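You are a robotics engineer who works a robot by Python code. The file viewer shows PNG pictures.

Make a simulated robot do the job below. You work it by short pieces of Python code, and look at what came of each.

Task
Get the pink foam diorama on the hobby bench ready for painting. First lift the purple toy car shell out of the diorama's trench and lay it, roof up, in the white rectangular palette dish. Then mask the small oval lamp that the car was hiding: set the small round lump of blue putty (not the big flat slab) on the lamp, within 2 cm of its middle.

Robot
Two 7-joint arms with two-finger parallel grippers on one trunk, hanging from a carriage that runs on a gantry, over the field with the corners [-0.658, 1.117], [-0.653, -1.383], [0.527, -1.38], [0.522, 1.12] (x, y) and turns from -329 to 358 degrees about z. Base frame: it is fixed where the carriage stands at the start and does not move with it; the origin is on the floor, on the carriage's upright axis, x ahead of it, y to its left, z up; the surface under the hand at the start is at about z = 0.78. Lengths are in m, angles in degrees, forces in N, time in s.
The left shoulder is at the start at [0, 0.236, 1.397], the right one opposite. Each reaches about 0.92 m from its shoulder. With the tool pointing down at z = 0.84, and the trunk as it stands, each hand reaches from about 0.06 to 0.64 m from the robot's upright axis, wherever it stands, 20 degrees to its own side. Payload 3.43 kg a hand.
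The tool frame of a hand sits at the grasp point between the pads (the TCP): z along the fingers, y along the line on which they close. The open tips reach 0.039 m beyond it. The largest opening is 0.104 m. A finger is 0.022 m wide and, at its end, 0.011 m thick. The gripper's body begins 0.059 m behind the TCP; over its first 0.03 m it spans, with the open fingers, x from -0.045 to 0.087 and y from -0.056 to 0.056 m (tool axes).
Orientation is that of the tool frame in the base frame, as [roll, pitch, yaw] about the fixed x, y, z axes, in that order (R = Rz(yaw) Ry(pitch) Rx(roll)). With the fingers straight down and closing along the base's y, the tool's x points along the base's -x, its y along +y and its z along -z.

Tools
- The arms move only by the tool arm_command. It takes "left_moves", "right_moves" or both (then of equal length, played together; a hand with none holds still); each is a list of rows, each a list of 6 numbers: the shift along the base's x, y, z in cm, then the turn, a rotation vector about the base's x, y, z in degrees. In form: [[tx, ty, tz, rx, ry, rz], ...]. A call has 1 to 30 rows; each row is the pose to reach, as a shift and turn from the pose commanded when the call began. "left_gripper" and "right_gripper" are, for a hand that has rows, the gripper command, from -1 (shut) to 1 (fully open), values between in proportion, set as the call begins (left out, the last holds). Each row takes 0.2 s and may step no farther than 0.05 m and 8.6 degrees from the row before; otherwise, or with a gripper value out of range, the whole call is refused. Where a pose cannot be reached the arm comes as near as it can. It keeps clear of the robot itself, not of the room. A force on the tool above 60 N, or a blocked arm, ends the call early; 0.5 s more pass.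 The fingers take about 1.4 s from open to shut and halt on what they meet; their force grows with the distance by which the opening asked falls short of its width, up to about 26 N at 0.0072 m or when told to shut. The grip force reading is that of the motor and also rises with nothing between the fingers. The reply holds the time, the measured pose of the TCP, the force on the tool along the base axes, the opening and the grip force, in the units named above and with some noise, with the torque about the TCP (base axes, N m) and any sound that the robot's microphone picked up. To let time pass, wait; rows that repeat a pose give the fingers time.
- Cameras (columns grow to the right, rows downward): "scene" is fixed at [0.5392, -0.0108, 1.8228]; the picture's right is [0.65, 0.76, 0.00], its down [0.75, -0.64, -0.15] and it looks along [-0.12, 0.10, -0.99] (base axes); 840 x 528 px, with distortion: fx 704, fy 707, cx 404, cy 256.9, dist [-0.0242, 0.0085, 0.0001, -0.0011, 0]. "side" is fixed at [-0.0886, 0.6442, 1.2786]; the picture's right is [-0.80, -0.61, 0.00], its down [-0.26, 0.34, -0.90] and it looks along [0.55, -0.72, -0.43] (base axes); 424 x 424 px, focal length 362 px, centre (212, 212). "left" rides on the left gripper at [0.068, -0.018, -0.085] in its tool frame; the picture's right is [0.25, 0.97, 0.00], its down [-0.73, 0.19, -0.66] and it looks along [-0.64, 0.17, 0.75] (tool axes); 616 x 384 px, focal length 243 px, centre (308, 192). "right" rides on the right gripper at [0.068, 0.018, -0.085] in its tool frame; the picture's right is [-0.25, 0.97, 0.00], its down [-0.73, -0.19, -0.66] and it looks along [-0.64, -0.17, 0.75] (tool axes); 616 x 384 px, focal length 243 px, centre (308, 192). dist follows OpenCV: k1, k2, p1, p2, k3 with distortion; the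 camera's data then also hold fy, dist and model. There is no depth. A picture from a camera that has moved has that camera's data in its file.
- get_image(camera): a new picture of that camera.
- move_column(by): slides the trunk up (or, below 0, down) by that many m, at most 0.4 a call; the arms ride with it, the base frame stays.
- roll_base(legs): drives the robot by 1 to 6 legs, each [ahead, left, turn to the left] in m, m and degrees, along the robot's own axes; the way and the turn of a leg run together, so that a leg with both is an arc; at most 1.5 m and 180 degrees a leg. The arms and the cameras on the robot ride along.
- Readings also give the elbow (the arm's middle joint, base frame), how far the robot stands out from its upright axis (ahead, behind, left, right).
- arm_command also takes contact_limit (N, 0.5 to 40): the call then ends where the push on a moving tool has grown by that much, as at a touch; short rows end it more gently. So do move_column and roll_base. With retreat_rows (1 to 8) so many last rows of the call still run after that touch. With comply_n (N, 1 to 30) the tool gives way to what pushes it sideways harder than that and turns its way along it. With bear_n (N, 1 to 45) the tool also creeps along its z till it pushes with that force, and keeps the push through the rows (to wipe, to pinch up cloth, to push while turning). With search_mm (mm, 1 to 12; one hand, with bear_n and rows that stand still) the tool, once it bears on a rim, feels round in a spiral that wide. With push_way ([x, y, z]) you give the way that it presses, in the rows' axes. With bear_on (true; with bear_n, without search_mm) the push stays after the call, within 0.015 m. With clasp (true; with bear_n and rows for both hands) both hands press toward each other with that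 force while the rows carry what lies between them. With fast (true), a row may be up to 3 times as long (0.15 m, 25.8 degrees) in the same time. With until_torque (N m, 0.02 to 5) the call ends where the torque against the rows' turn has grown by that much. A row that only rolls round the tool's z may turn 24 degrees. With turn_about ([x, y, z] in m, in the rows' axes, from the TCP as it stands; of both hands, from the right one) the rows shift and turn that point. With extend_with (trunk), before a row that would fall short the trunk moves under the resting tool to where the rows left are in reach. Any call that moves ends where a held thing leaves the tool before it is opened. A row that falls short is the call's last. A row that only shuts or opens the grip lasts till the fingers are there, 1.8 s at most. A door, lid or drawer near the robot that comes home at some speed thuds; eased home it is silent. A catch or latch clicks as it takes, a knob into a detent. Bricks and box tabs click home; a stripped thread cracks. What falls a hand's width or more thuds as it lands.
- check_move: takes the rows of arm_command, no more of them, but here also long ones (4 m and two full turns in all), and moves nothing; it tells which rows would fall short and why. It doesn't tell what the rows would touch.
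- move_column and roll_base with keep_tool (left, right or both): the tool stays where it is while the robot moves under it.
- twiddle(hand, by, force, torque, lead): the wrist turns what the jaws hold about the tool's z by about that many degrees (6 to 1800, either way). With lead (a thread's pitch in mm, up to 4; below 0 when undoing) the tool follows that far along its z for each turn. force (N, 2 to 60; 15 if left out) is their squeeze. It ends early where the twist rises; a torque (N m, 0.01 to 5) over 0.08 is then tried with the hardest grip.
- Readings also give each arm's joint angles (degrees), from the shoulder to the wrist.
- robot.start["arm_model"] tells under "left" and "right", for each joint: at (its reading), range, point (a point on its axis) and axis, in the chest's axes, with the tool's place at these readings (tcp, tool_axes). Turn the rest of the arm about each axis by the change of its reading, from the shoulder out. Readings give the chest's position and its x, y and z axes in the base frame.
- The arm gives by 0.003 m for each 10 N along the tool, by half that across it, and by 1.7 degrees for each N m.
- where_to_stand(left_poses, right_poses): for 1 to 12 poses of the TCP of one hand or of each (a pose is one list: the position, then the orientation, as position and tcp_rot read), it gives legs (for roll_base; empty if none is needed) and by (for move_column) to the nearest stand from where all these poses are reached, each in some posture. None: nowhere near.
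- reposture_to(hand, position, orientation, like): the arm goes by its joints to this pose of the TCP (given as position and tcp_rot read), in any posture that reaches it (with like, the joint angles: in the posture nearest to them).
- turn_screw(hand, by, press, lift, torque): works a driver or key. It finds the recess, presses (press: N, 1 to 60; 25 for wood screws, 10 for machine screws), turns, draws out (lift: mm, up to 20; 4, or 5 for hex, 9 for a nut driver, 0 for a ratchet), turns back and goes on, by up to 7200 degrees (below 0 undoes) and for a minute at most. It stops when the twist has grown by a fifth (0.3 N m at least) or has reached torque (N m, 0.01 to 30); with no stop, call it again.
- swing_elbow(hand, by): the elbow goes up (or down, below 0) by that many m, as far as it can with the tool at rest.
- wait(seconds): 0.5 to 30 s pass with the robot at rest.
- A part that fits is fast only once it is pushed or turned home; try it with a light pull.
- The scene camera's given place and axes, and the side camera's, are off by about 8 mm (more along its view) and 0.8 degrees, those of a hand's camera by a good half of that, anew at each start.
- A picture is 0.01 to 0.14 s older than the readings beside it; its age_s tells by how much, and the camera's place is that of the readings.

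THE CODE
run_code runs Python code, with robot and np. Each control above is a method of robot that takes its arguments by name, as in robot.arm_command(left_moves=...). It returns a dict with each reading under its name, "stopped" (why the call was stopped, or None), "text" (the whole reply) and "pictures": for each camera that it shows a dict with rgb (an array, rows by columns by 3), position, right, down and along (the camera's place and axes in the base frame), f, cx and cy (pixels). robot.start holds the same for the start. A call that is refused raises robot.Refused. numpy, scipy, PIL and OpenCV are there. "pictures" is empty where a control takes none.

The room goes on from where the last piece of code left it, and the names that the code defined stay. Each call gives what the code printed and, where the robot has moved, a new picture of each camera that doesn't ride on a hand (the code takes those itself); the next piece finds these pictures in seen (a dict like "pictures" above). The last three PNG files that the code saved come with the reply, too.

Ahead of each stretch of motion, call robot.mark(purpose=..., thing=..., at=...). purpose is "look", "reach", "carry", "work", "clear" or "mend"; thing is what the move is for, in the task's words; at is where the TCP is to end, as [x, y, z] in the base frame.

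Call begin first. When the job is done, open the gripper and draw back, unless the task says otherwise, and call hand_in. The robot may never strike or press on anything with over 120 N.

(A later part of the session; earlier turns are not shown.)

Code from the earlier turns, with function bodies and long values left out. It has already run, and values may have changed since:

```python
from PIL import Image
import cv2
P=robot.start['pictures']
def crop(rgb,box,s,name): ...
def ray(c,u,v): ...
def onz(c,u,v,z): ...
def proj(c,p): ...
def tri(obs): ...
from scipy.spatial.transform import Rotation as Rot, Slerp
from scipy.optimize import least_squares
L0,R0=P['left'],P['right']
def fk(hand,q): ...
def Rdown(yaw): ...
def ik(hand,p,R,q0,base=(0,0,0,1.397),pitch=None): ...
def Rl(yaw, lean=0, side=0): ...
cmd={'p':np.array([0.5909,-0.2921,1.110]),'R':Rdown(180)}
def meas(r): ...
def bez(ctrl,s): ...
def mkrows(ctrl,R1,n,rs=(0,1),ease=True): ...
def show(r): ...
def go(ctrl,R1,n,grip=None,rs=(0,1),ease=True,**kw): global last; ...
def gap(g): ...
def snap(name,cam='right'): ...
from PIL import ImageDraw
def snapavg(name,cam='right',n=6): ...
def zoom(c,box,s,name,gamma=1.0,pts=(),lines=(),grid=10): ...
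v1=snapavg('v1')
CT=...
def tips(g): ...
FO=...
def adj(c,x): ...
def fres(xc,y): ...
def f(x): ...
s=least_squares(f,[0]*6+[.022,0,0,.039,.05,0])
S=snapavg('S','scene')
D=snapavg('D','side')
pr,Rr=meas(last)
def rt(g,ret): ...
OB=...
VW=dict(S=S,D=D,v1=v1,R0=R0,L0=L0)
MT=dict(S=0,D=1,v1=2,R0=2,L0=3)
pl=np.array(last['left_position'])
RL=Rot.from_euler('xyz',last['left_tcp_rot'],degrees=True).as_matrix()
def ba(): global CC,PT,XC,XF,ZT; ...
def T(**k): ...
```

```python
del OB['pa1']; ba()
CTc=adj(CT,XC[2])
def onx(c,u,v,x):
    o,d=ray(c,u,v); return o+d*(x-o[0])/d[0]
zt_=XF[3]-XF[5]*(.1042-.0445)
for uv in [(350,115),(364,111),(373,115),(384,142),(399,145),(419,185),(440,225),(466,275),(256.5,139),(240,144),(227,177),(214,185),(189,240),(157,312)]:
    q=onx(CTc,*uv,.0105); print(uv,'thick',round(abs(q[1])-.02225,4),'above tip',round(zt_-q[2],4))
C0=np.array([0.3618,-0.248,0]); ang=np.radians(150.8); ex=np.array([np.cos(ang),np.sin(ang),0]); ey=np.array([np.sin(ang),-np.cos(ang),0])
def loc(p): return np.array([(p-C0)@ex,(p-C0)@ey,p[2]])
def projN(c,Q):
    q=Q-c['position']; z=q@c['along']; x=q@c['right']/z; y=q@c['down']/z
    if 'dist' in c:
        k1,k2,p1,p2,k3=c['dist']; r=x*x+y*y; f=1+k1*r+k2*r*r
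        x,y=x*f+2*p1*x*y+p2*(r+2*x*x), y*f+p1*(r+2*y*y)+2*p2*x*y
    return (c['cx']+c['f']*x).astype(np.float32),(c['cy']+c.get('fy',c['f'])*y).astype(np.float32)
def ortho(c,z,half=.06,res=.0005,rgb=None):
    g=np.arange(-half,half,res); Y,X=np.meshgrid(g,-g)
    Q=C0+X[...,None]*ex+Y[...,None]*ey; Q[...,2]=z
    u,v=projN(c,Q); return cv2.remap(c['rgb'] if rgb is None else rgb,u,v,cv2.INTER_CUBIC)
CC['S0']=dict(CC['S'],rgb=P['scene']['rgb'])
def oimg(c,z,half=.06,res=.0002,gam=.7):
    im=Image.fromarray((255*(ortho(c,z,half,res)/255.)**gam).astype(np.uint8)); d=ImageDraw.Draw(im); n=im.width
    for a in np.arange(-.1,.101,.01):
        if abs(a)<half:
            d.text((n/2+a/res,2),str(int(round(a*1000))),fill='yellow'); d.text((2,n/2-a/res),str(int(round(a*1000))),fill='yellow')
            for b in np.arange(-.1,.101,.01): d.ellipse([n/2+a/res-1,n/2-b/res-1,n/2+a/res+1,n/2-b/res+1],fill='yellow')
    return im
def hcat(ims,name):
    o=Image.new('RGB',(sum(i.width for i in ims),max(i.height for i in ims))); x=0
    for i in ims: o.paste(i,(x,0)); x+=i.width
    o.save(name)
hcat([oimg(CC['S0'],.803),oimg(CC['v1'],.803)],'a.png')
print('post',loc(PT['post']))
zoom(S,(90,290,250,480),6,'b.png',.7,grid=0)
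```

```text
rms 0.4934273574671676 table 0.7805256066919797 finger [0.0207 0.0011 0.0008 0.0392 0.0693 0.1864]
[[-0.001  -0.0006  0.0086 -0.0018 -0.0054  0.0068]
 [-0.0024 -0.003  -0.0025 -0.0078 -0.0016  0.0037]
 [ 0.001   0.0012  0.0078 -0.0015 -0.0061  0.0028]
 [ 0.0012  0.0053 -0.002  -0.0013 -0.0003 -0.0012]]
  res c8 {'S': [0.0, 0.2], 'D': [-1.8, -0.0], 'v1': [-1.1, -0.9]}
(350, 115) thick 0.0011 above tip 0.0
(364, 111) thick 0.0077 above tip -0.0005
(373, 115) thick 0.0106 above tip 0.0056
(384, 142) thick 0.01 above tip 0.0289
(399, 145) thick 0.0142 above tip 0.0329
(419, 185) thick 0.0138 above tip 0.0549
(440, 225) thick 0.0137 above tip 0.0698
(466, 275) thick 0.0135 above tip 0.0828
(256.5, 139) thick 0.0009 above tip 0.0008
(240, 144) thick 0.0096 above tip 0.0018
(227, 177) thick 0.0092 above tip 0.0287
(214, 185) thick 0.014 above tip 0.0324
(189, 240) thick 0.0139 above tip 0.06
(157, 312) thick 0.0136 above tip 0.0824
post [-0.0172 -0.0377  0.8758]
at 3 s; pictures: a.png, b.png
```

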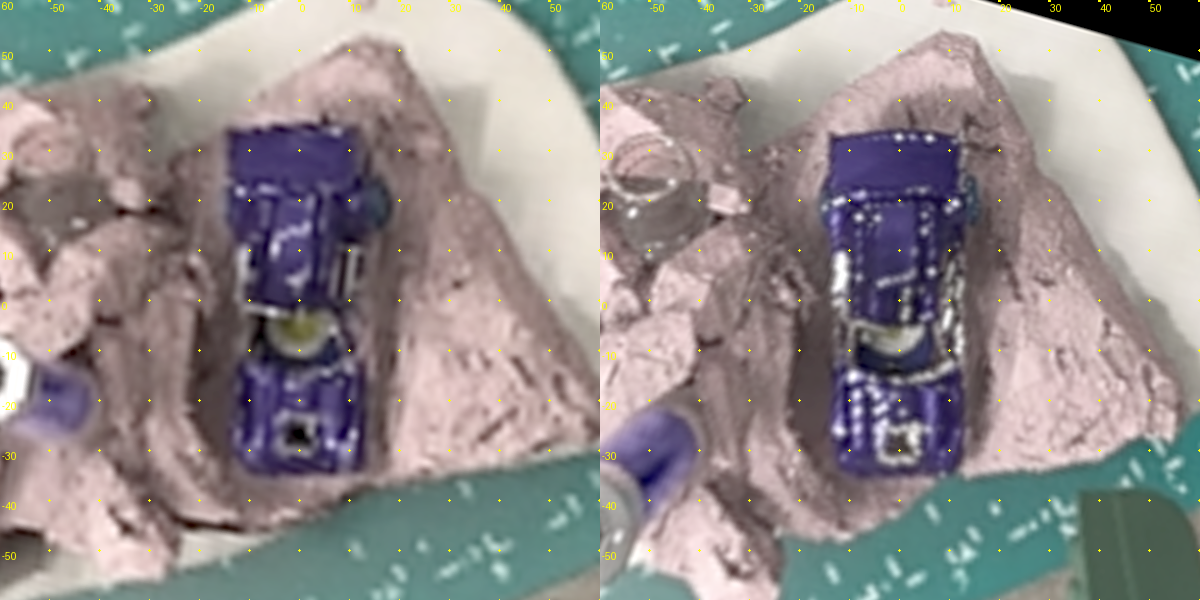

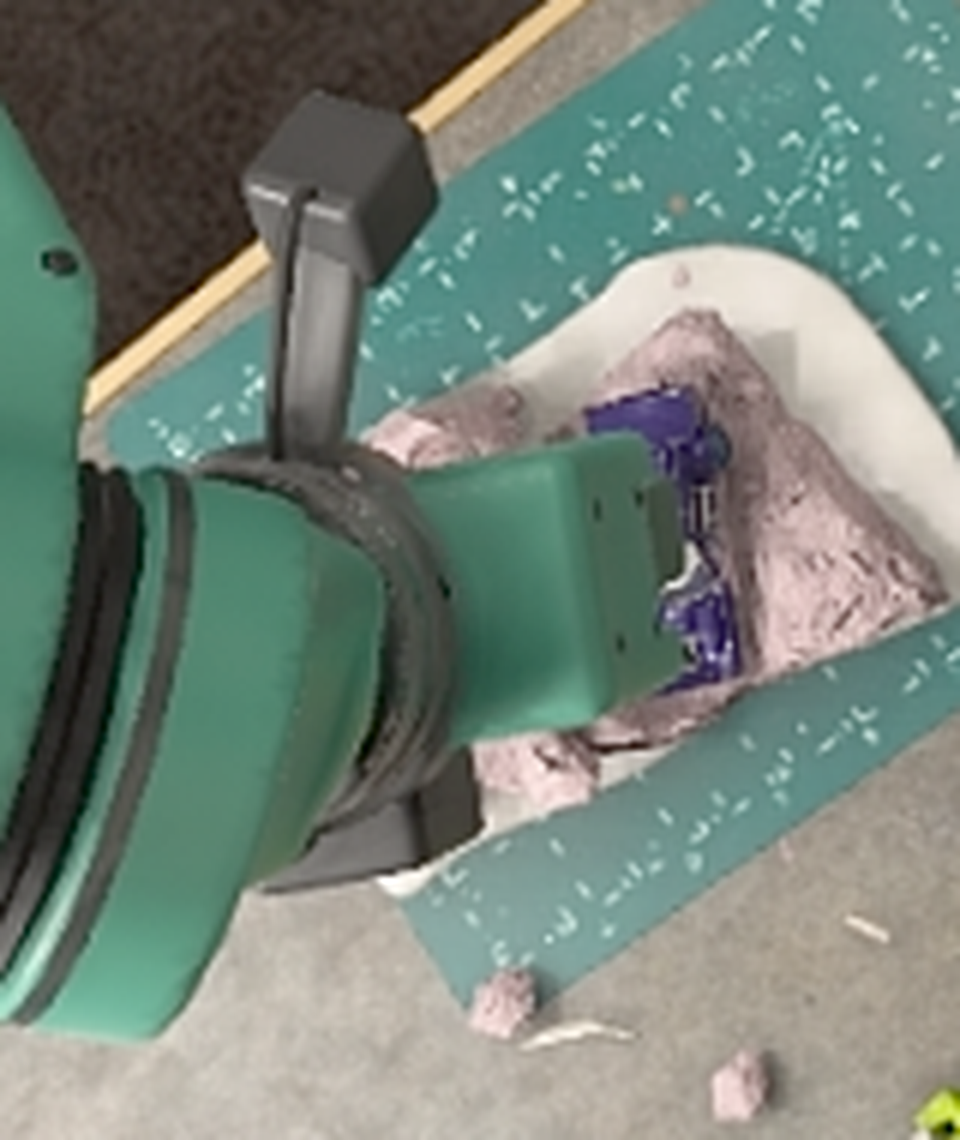

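```python
def tipz(g): return XF[3]-XF[5]*(.1042-g)
def tcp_for(tip,R,g): return np.array(tip)-R[:,2]*tipz(g)
def W(x,y,z): return C0+x*ex+y*ey+[0,0,z]
for lean in (0,2,3,4,5,7):
    R=Rl(150.8,lean); p=tcp_for(W(.010,-.0005,.798),R,.033)
    rv=Rot.from_matrix(R@cmd['R'].T).as_rotvec(degrees=True)
    q,e,_=ik('right',p,R,np.array(last['right_joint angles']))
    print(lean,p,q.round(0),round(e,2),robot.check_move(right_moves=[[*((p-cmd['p'])*100),*rv]])['text'])
from scipy.ndimage import gaussian_filter
def sweep(cs,zs,half=.06,res=.0005,sig=4):
    vol=[]
    for z in zs:
        ims=[]
        for c in cs:
            o=np.log(ortho(c,z,half,res).astype(np.float32)+12); o=gaussian_filter(o,(1.2,1.2,0)); ims.append(o-gaussian_filter(o,(6,6,0)))
        sc=0;n=0
        for i in range(len(ims)):
            for j in range(i):
                g=lambda a,b:gaussian_filter((a*b).sum(2),sig)
                sc=sc+g(ims[i],ims[j])/np.sqrt(g(ims[i],ims[i])*g(ims[j],ims[j])+1e-7);n+=1
        vol.append(sc/n)
    vol=np.array(vol); return zs[vol.argmax(0)],vol.max(0)
H,Q=sweep([CC['S0'],CC['v1']],np.arange(.78,.84,.001))
def table(H,Q,half=.06,res=.0005,thr=.6):
    ys=np.arange(-40,41,4); print('x\\y '+''.join('%4d'%y for y in ys))
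    for x in range(44,-45,-4):
        i=int(round((half-x/1000)/res)); print('%3d '%x+''.join(('%4d'%round((H[i,j]-.78)*1000) if Q[i,j]>thr else '   .') for j in [int(round((half+y/1000)/res)) for y in ys]))
table(H,Q)
```

```text
0 [ 0.3528 -0.2436  0.8239] [  1.  -4. -13. 108. 144. 111. 172.] 0.02 every row is in reach
2 [ 0.3536 -0.244   0.8239] [  2. -22.  24.  86. 146. 110. 172.] 0.0 every row is in reach
3 [ 0.354  -0.2442  0.8239] [  2. -21.  24.  85. 145. 111. 171.] 0.0 every row is in reach
4 [ 0.3544 -0.2444  0.8238] [  2. -20.  24.  84. 145. 112. 170.] 0.0 every row is in reach
5 [ 0.3548 -0.2447  0.8238] [  3. -20.  24.  84. 145. 113. 169.] 0.0 every row is in reach
7 [ 0.3556 -0.2451  0.8237] [  3. -18.  24.  82. 144. 116. 167.] 0.0 every row is in reach
x\y  -40 -36 -32 -28 -24 -20 -16 -12  -8  -4   0   4   8  12  16  20  24  28  32  36  40
 44    3   6   8  12  17  32   .   .   5   7   6   9  12   9   6   4   1   3  47   0   3
 40    .   6   6  13  24   .   .  31  34   .   .   .   .  11   9   4   3   0   0   1   3
 36    .   9  12  22   .   .  30  32  30  29   .   .   .  10  11   .   2   1   2   3   3
 32    .  27   .   .   .   .  26  28  30  30   .  48  49   .   .  11  55   .   3   5  10
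 28   20   .   .   .   .  18  23  25  28  31  43   .  26  11  10  11  10   5   4  11  26
 24   26  28  31  59   8  17  21   .   .   .   .  21   .   .  10  12  10   4   4   .   .
 20   31  52  31  14   9  15  54   .   .   .   .   .  22  23   .  11  13  14   3   4   0
 16   28  31  30  27  27  35   .   .   .  47   .   .  23  23  23  25  15  14   2   3   3
 12   29  31  34  41   .   .   .   .   .   .   .   .  28   .  19   .  15  16  21   4   5
  8   39  42  37   .   .   .  21  24  26   .  25  27   .   .  17   .   .  17   .   4   5
  4   39  41  35  34   .  29  20  23  25   .   .   .   .   .  14   .   .   .  19  10   6
  0   41  40  40  32  25  26  19  23   .   .   .   .   .  13  11   .   .  19  19  16  13
 -4   40  40  39  31  24  23  21   .   .   .   .   .   .  10  13  17  20  20  20  18  18
 -8   49  47  45  35  25  24  27  29  30  20  20  20   5  19  16  17  20  22  22  19  18
-12   48  47  43  50  26  25  30   .  26  27  23  24  24  22  16  16  21  22  21  20  18
-16    .  22  32  23  24  23  30   .   .  27  25  26  25  21  20  20  21  23  22  21  17
-20    9  23  30  30  24  24  31  21   .   .   .  26  23  23  21  21  20  23   .  20  20
-24    9  23  28  30  27  39  39  48   .   .  30  28  24  24  22  22  23  22  22  21  21
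-28    8   .  23  26  31  32  36  42   .   .  28   .   6   .  19  20  23  22  22  22  20
-32    .  43  44  34  35  37  35  37  23  27  27  26   9   .  17  19  22  21  21  21  20
-36   58  40  43  44  34  35  35  34  24  25  25  24   .   .  17  19  21  21  21  19  19
-40   33  41  44  44  35  33  32  33   .  23  24   2   .   .  17  18  19  19   .   .  15
-44   37  41  44  43  44   .  33  34   .  23  23   .  53   .   .   .   .   .   .   .   .
at 3 s; pictures: scene, side
```

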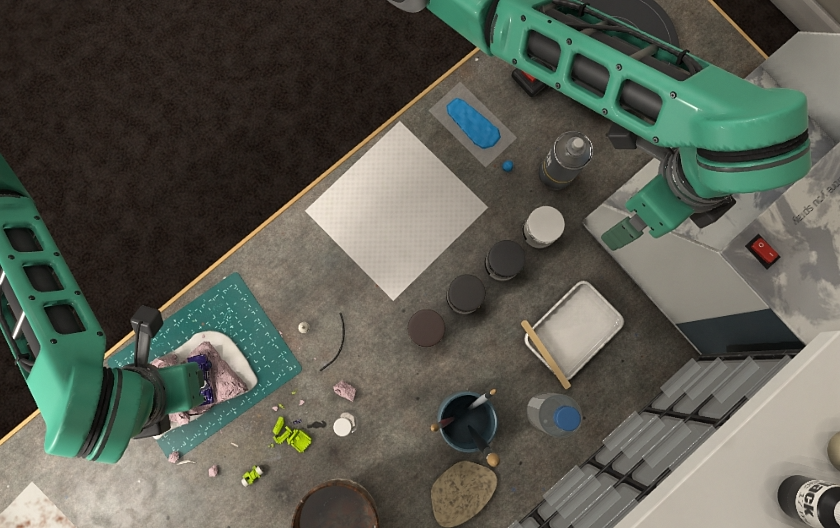

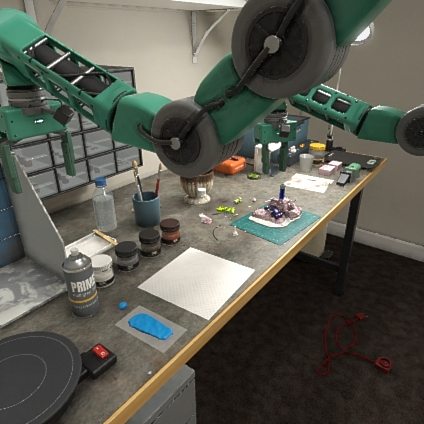

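```python
Rg=Rl(150.8,3)
tgt=tcp_for(W(.010,0.0,.838),Rg,.034); print(tgt)
robot.mark(purpose='reach',thing='purple toy car shell',at=[float(x) for x in tgt])
mid=tgt+[0,0,.045]
r=go([mid,tgt],Rg,7,grip=gap(0.034),rs=(0,.7))
v2=snapavg('v2'); VW['v2']=v2; MT['v2']=2; CC['v2']=adj(v2,XC[2])
zoom(v2,(0,0,616,384),2,'a.png',.8,grid=20)
zoom(v2,(220,40,400,220),6,'b.png',.65)
hcat([oimg(CC['v1'],.803),oimg(CC['v2'],.803)],'c.png')
```

```text
[ 0.3543 -0.2438  0.864 ]
max step cm/deg 1.74 0.58
None | {'t': 4.5, 'right_position': [0.353, -0.246, 0.8636], 'right_tcp_rot': [179.8, -3.0, 150.8], 'right_force': [0.1, -0.6, -0.1], 'right_moment': [0.01, 0.01, -0.01], 'right_finger_gap': 0.0345, 'right_finger_force': 0.0, 'right_joint angles': [2.4, -21.7, 24.5, 91.2, 141.1, 119.0, 166.7], 'right_elbow': [-0.0151, -0.2358, 1.0908], 'robot x, y, heading': [0.0006, 0.0016, -0.1], 'chest position': [0.0014, -0.0003, 1.3991]}
pos sd [0. 0. 0.] along sd [0. 0. 0.]
at 5 s; pictures: scene, side, a.png, b.png, c.png
```

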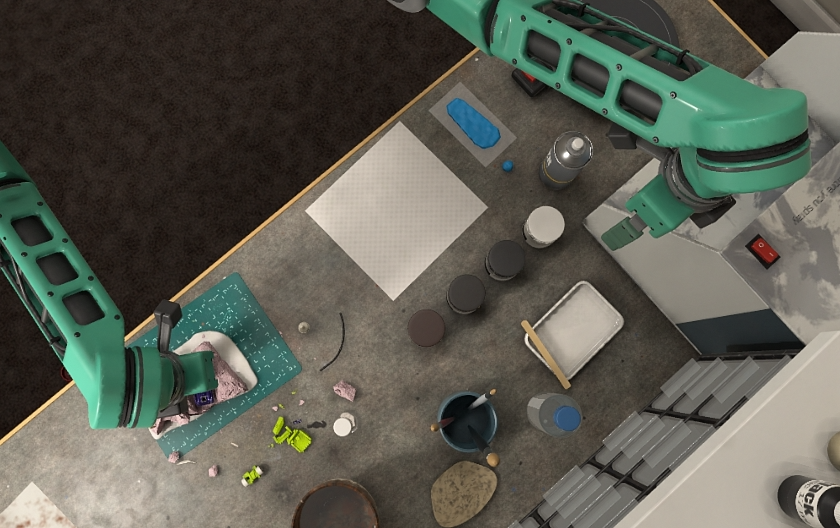

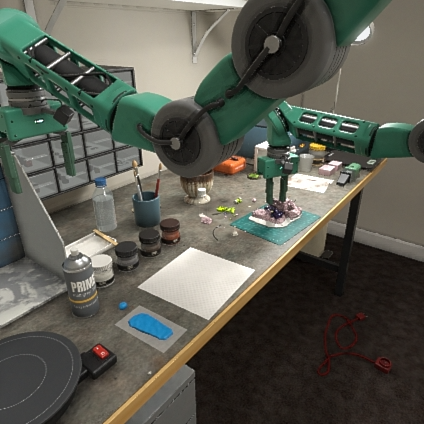

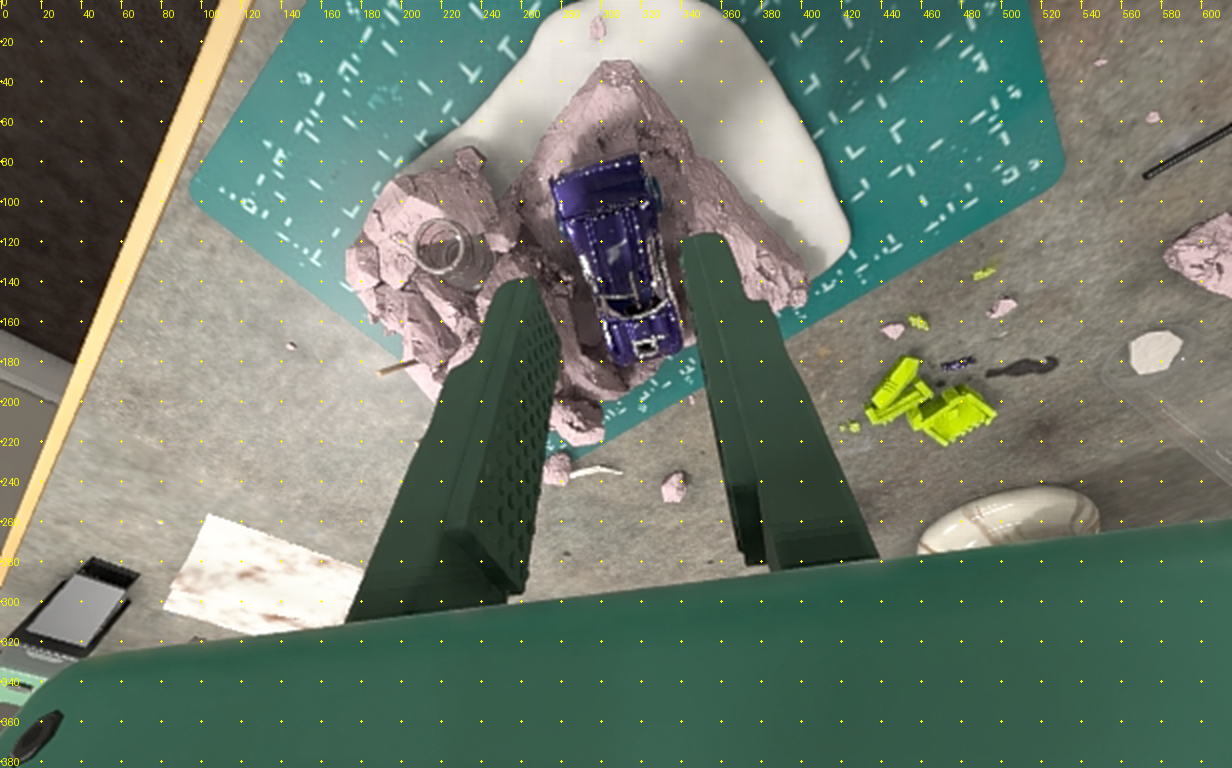

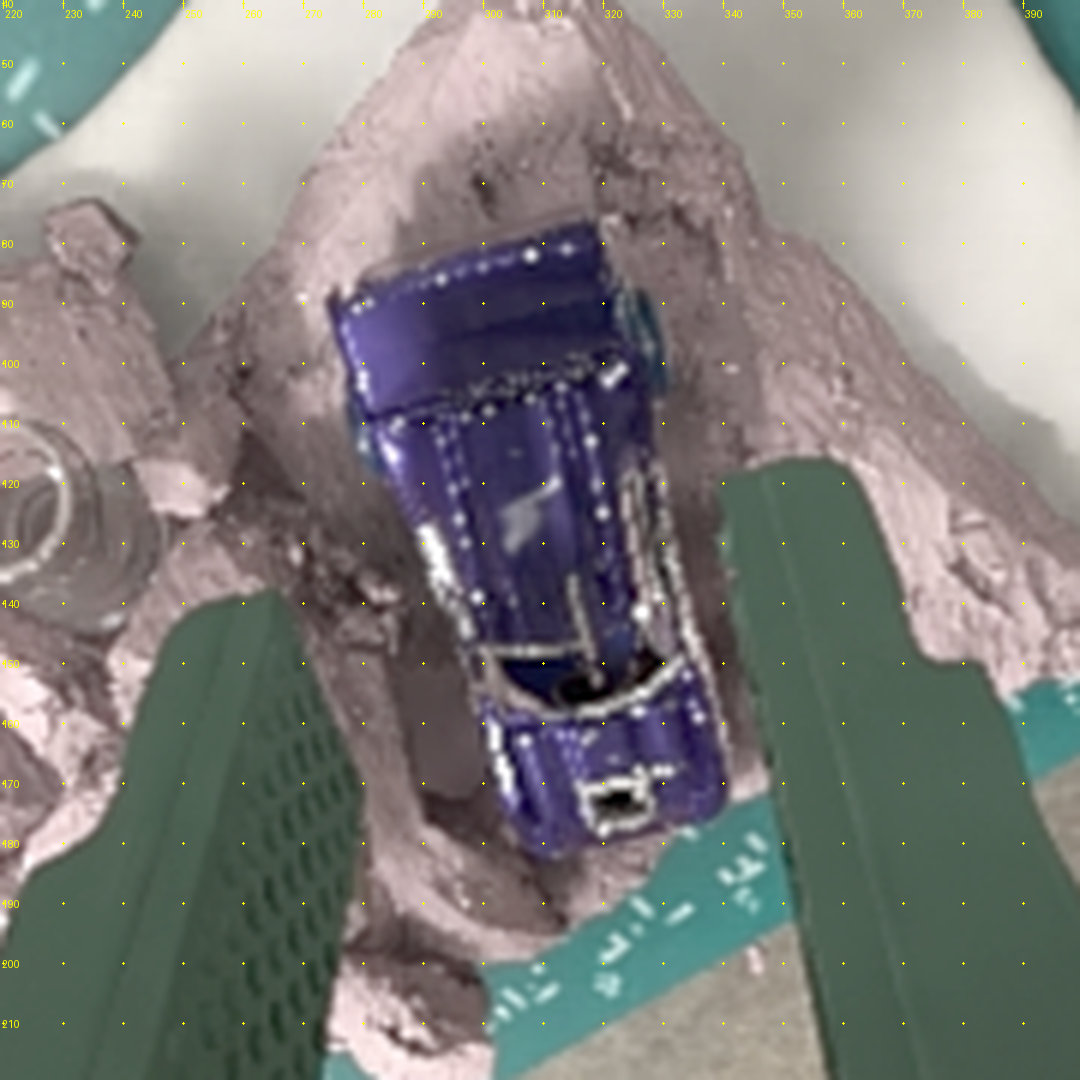

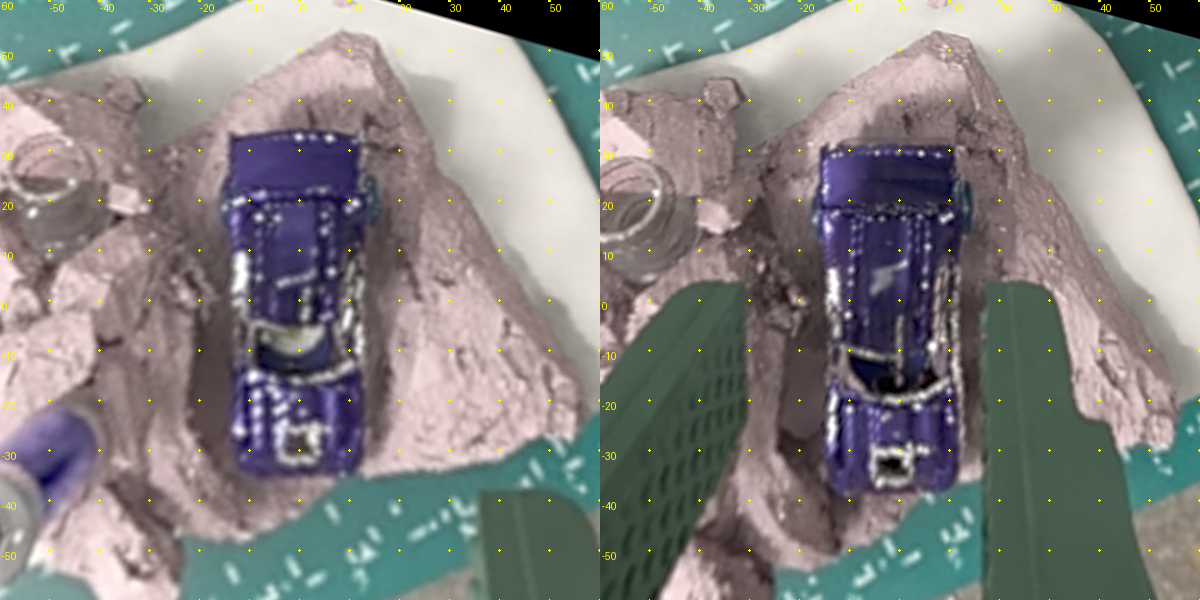

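```python
for n,uv in dict(wire=(571.5,87.5),c2=(576,57.5),c3=(491.3,135.7),c4=(501,152.5),c5=(445.8,164),c7=(336,243),c8=(310,235.3),c9=(145,172),m1=(94,94),m2=(531.5,84),c12=(298.3,13.5),pa2=(103,256.5),c17=(550,30.3)).items(): OB[n][1]['v2']=uv
OB['sp1']=(None,dict(S=(187.3,357.3),v1=(277.7,50.3),v2=(275,87.5)))
OB['hh']=(None,dict(S=(203.3,398.5),v1=(311.7,115),v2=(322.3,172.8)))
OB['wh']=(None,dict(S=(208.7,364.2),v1=(313,56.5),v2=(327,96)))
OB['ws']=(None,dict(v1=(307,103),v2=(316,158),S=(201,390)))
OB['rf']=(None,dict(v1=(302,92),v2=(309,148),S=(197.5,382)))
OB['fl']=(None,dict(v1=(260.5,73.5),v2=(250,120.7),S=(174.5,369.3)))
OB['tube']=(None,dict(v1=(243,70.5),v2=(218.7,122.5)))
ba(); CC['S0']=dict(CC['S'],rgb=P['scene']['rgb']); CTc=adj(CT,XC[2])
for n in('sp1','hh','wh','ws','rf','fl','tube','post'): print(n,loc(PT[n]))
print('cam shift v2',CC['v2']['position']-adj(v2,XC[2])['position'])
Rv=np.array([CC['v2'][k] for k in('right','down','along')]).T@np.array([CTc[k] for k in('right','down','along')])
pv=CC['v2']['position']-Rv@CTc['position']; print('tcp',pv,'tip loc',loc(pv+Rv[:,2]*tipz(.0345)))
H,Q=sweep([CC['S0'],CC['v1'],CC['v2']],np.arange(.78,.84,.001),sig=3); table(H,Q,thr=.5)
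hcat([oimg(CC[k],.800,half=.04,gam=.6) for k in('S0','v1','v2')],'a.png')
hcat([oimg(CC[k],.808,half=.04,gam=.6) for k in('S0','v1','v2')],'b.png')
D2=snapavg('D2','side'); zoom(D2,(240,140,320,235),11,'c.png',.7)
```

```text
rms 1.9222681848195704 table 0.7817891762493171 finger [0.0208 0.0009 0.0008 0.0392 0.0689 0.1864]
[[-0.0016 -0.0001  0.0075 -0.0018 -0.0052  0.0058]
 [-0.0027 -0.0039 -0.0011 -0.0075 -0.0014  0.0022]
 [ 0.0009  0.0008  0.0081 -0.0038 -0.0053  0.0019]
 [ 0.0008  0.0056 -0.0024 -0.0013 -0.0005 -0.0017]]
  res c8 {'S': [0.4, 0.3], 'D': [-2.0, -0.2], 'v1': [-0.5, -0.4], 'v2': [-1.1, -0.8]}
  res c17 {'S': [1.5, 11.5], 'D': [-3.5, -9.9], 'v2': [-1.5, -2.9]}
sp1 [ 0.0331 -0.0133  0.8079]
hh [-0.0277 -0.0002  0.8083]
wh [0.0189 0.0132 0.7994]
ws [-0.0155 -0.0017  0.8079]
rf [-0.0036 -0.003   0.8147]
fl [ 0.0203 -0.0329  0.8113]
tube [ 0.0286 -0.0428  0.8278]
post [-0.0182 -0.038   0.8771]
cam shift v2 [-0.0003  0.0005 -0.0008]
tcp [ 0.3548 -0.2453  0.8645] tip loc [ 0.0088 -0.001   0.8383]
x\y  -40 -36 -32 -28 -24 -20 -16 -12  -8  -4   0   4   8  12  16  20  24  28  32  36  40
 44    6   6   8  11  19  10  21   6   7   9  11  11  15  10   6   6   0   .   .  57   6
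 40    .  12  14  17   .   .   .   9   5   7   7  13  17   9   5   5   2  49   .  59  59
 36   22  12  16  27  39   .  30  29  29   .  11  17  24  12  16   0   2   0   .   .  28
 32    .  34  17   5   .   .  30  29  29  35   .  49  50  12  17  15   5   .   .  21  27
 28   22  32  22   .  12  18  28  21  26  33  43  30  28  13  15  15  12   6  14  19  23
 24   37  30  32  37   3  20  26   .   .   .   .   .  10   0  12   .  11   5   8  25  36
 20   34  32  32  23  12  16  59   .   .   .   .  56   .  25  12   .  14  14   7   8   0
 16   30  32  31  27   7   .  53   .  25  47  59   .  24  24  26  25  13  14   5   5   4
 12   31  32  34  37   .   .   5  28  50  57  59  29  25  24  20  19  18  24  17   6   7
  8   41  30  31  33  37  15  24  27  30   .   .  28   .   .   .   .  16  19  44   5   8
  4    .   .   .   .  27  29  22  24  25   0   3  27   .   .   .   .   .   .   3  12   9
  0    .   .  53  34  28  29  21  27  35  20   .  32   8   .   .   .   .   .   .  15  10
 -4    .  44  47  27  29  30  21  28  34   .   .   .  15  14  15   .   .   .   .   9  19
 -8   46   .  13  22  25  25  34  30  30  25  23   .   7  17  14   .  22   .   .  18  19
-12   49   .  31  27  27  26  33  26  24  23  22  25  27  16  16   .  33  23  26  14  20
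-16    .  16  24  35  23  22  40  46  23  26  27  27  27   .  19  19  24   .   .   .  19
-20    1  12  24  15  25  22  37  54   .   .   .  28  26   .  20  15  15   .   .  21  22
-24   38   .  27  31  33  27  32  50   .  30  30  29  25   .   .  12  59   .   .   .  22
-28    .   .  23  27  33  31  30  25  22  28  29  29  10   .   .   .   .   .  10   .  40
-32    .   .  10  24  34  29  30  35  23  28  28  27  11  21  42   .   .   .  57   .   .
-36    .  42  53  35  35  35  30  35  24  10  27  25  25  20  19   .   .   .   .  33  36
-40    .  41  43  32  34  34  34  32  23  24  24  23   9  56  19  18  17   .   .  29   .
-44   33  42  43  44  35  33  33  32  25  23  23   .  35   .   .  54  10   .   .   .   .
pos sd [0. 0. 0.] along sd [0. 0. 0.]
at 5 s; pictures: a.png, b.png, c.png
```

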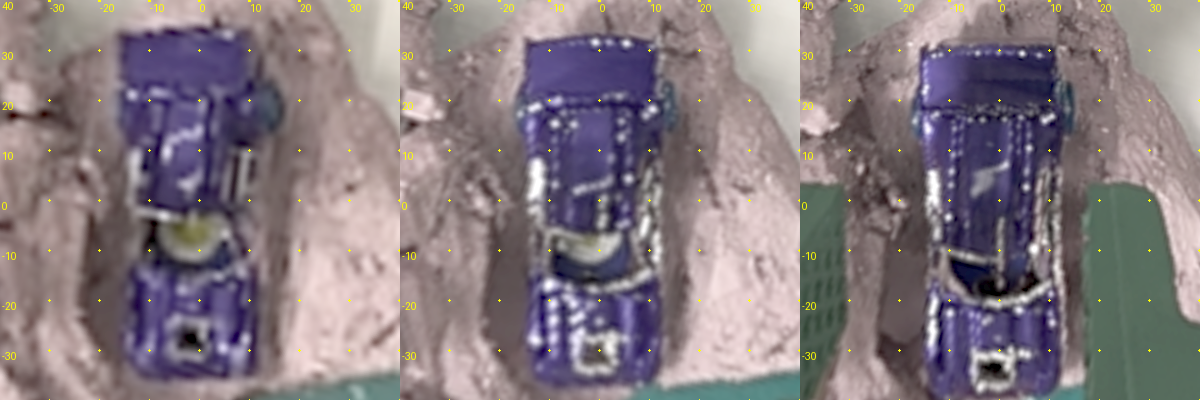

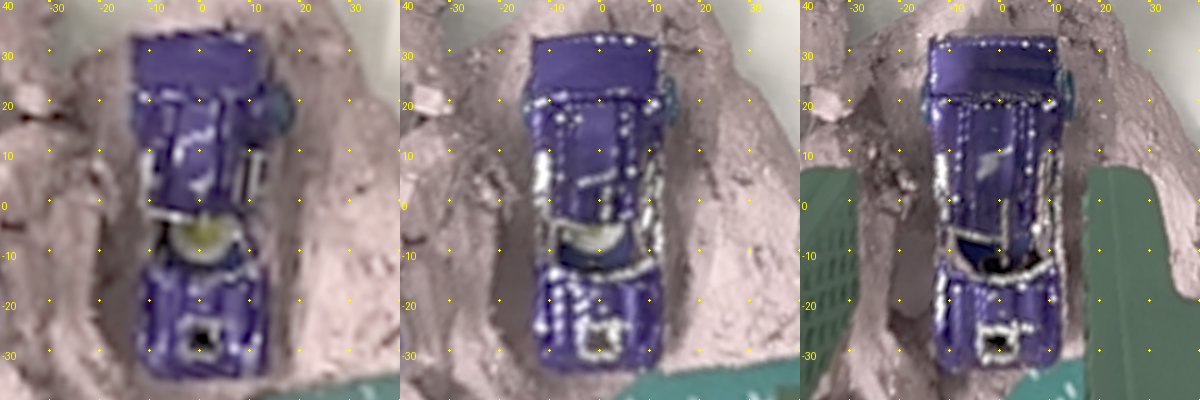

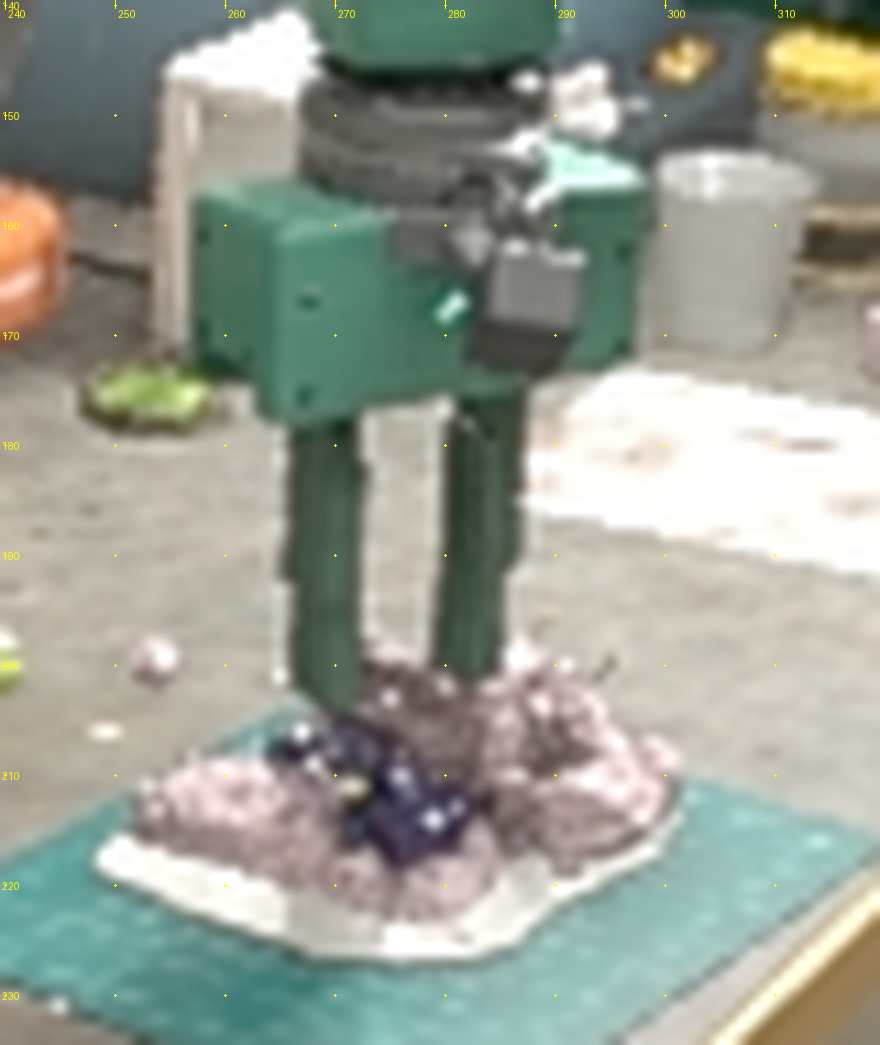

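```python
del OB['c17'][1]['v2']; ba(); CC['S0']=dict(CC['S'],rgb=P['scene']['rgb']); CTc=adj(CT,XC[2])
def tcp_of(k):
    Rv=np.array([CC[k][a] for a in('right','down','along')]).T@np.array([CTc[a] for a in('right','down','along')])
    return CC[k]['position']-Rv@CTc['position'],Rv
pv,Rv=tcp_of('v2'); print('tcp',pv,'tip loc',loc(pv+Rv[:,2]*tipz(.0345)))
for n in('sp1','hh','wh','ws','rf','fl','tube','post'): print(n,loc(PT[n]))
def patch(c,z,x0,x1,y0,y1,res=.0001,gam=.6):
    X,Y=np.meshgrid(np.arange(x1,x0,-res),np.arange(y0,y1,res),indexing='ij')
    Q=C0+X[...,None]*ex+Y[...,None]*ey; Q[...,2]=z
    u,v=projN(c,Q); o=cv2.remap(c['rgb'],u,v,cv2.INTER_LANCZOS4)
    im=Image.fromarray((255*(o/255.)**gam).astype(np.uint8)); d=ImageDraw.Draw(im)
    for a in np.arange(-.1,.101,.005):
        d.text(((a-y0)/res,2),str(int(round(a*1000))),fill='yellow'); d.text((2,(x1-a)/res),str(int(round(a*1000))),fill='yellow')
        for b in np.arange(-.1,.101,.005): d.ellipse([(a-y0)/res-1,(x1-b)/res-1,(a-y0)/res+1,(x1-b)/res+1],fill='yellow')
    return im
hcat([patch(CC[k],.795,-.02,.045,-.045,-.005) for k in('S0','v1','v2')],'a.png')
hcat([patch(CC[k],.806,-.02,.045,-.045,-.005) for k in('S0','v1','v2')],'b.png')
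H,Q=sweep([CC['v1'],CC['v2']],np.arange(.78,.83,.001),sig=3)
ys=np.arange(-36,-13,2); print('x\\y '+''.join('%4d'%y for y in ys))
for x in range(36,-5,-2):
    i=int(round((.06-x/1000)/.0005)); print('%3d '%x+''.join(('%4d'%round((H[i,j]-.78)*1000) if Q[i,j]>.7 else '   .') for j in [int(round((.06+y/1000)/.0005)) for y in ys]))
```

```text
rms 0.5226312347762443 table 0.7814467035341938 finger [0.0207 0.001  0.0008 0.0392 0.0692 0.1865]
[[-0.0022 -0.      0.0068 -0.0013 -0.0048  0.006 ]
 [-0.0022 -0.0034 -0.0024 -0.0073 -0.0015  0.0028]
 [ 0.0011  0.0011  0.008  -0.0013 -0.0068  0.0025]
 [ 0.0011  0.0056 -0.0027 -0.0014 -0.0003 -0.0014]]
  res c8 {'S': [0.5, 0.4], 'D': [-2.1, -0.2], 'v1': [-0.5, -0.4], 'v2': [-1.2, -0.9]}
tcp [ 0.3548 -0.2454  0.8646] tip loc [ 0.0088 -0.001   0.8384]
sp1 [ 0.0334 -0.0131  0.8092]
hh [-0.0272 -0.0003  0.8089]
wh [0.0193 0.0132 0.8005]
ws [-0.0151 -0.0017  0.8086]
rf [-0.0032 -0.003   0.8155]
fl [ 0.0206 -0.0328  0.8122]
tube [ 0.0289 -0.0426  0.8286]
post [-0.0177 -0.0385  0.8768]
x\y  -36 -34 -32 -30 -28 -26 -24 -22 -20 -18 -16 -14
 36   11  13  18  22  27  33   9  12  16  20  26  28
 34   34  14  19  22  27   5   8  11  15  19  29  30
 32   33  14  18  23   0   4  10  11  13  25  30  49
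 30   32  10   .   .   0   2  11  11  17  25  47  49
 28   31   .   .   .   .   0   0  12  17  49  41  42
 26   31   .   .   .   .   .   1  10  47  32  34   .
 24   31  32  33  35   .   .   0  21  24  26  30   .
 22   31  32  33  33  33  35  16  18  20  23  28  31
 20   33  33  33  32  32  34  15  16  18   .   .  30
 18   33  34  33  31  30  32  12  15   .   .   .  30
 16   33  33  33  30  29  30   .   .   .   .  27  27
 14   32  32  34  34  30   .   .   .   .   .  29  28
 12   33  32  33  34  34   .   .   .   .  29  29  30
 10   30  30  32  33  34   .   .   .  27  26  28  30
  8   27  29  30  32  33   .   .  26  26  23  27  29
  6    .  28   .   .   .   .   .  26  13  21  26  28
  4    .   .   .   .   .   .   .   .  10  19  24  27
  2    .   .   .   .   .   .   .  31  30  16  23  26
  0    .   .   .   .   .   .   .  30  31  13  23  25
 -2    .   .   .  17   0   .   .  31  32  20  23  49
 -4    .   .  23  23   .   .  30  31  31  37  39  47
at 5 s; pictures: a.png, b.png
```

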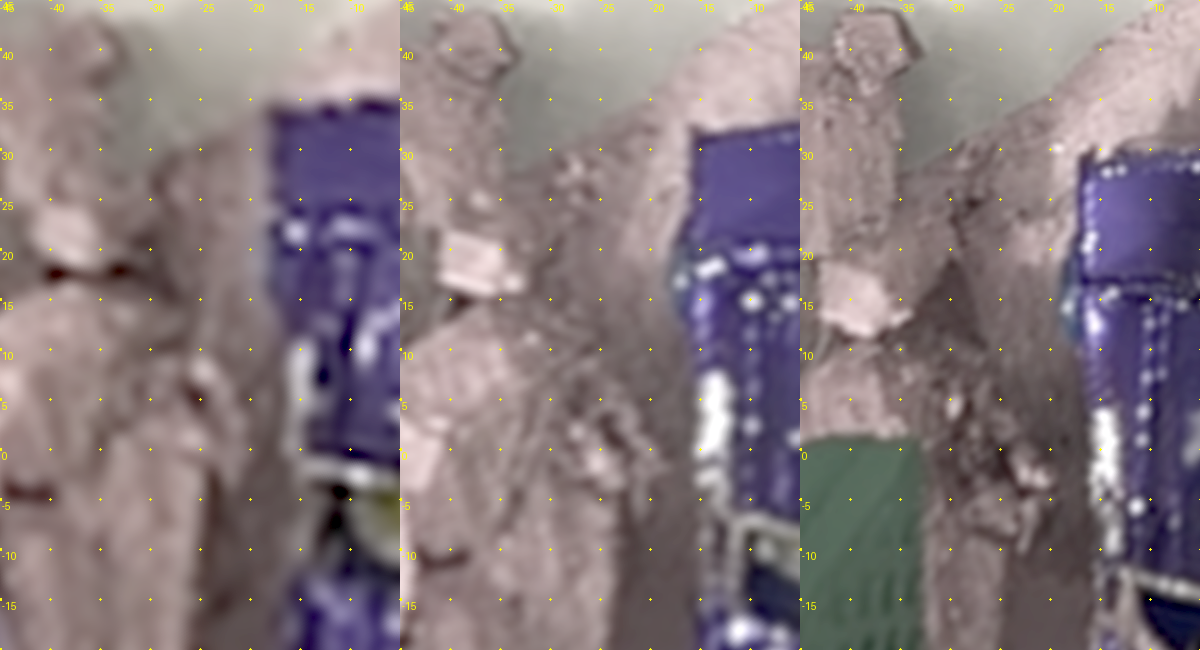

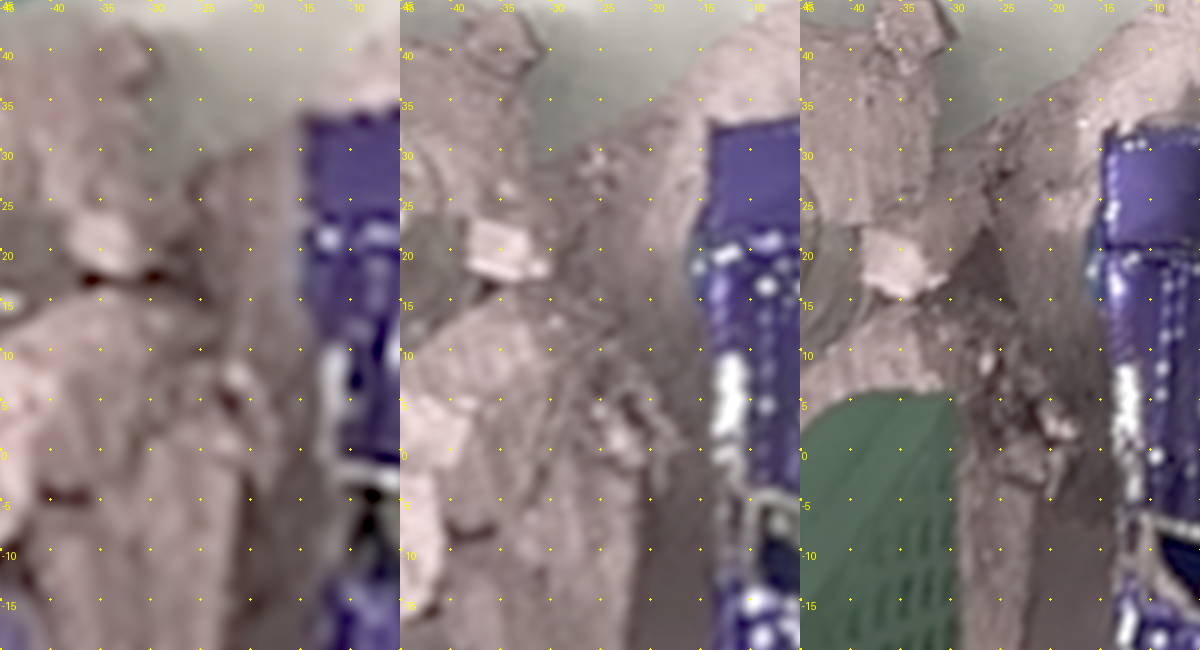

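```python
d=0.0127*ex+0.0010*ey+np.array([0,0,-0.0215])
tgt=cmd['p']+d
robot.mark(purpose='reach',thing='purple toy car shell',at=[float(x) for x in tgt+[0,0,-.0165]])
r=go([tgt+[0,0,.012],tgt],Rg,4)
print('cmd',cmd['p'])
def addview(n):
    v=snapavg(n); VW[n]=v; MT[n]=2; CC[n]=adj(v,XC[2]); return v
v3=addview('v3')
zoom(v3,(0,0,616,384),2,'a.png',.8,[proj(CC['v3'],PT[n]) for n in('wire','c2','c3','c4','c5','c7','c8','c9','m1','m2','c12','sp1','hh','wh','fl','tube')],grid=20)
zoom(v3,(230,80,390,240),7,'b.png',.6)
```

```text
max step cm/deg 0.81 0.0
None | {'t': 5.7, 'right_position': [0.3432, -0.2372, 0.8422], 'right_tcp_rot': [179.9, -2.9, 150.8], 'right_force': [-0.4, 1.2, -0.4], 'right_moment': [0.03, -0.02, 0.0], 'right_finger_gap': 0.0345, 'right_finger_force': 0.0, 'right_joint angles': [1.1, -22.5, 22.4, 91.2, 143.5, 114.7, 170.2], 'right_elbow': [-0.0245, -0.2364, 1.0912], 'robot x, y, heading': [0.0006, 0.0016, -0.1], 'chest position': [0.0014, -0.0003, 1.3991]}
cmd [ 0.3437 -0.2367  0.8425]
pos sd [0. 0. 0.] along sd [0. 0. 0.]
at 6 s; pictures: scene, side, a.png, b.png
```

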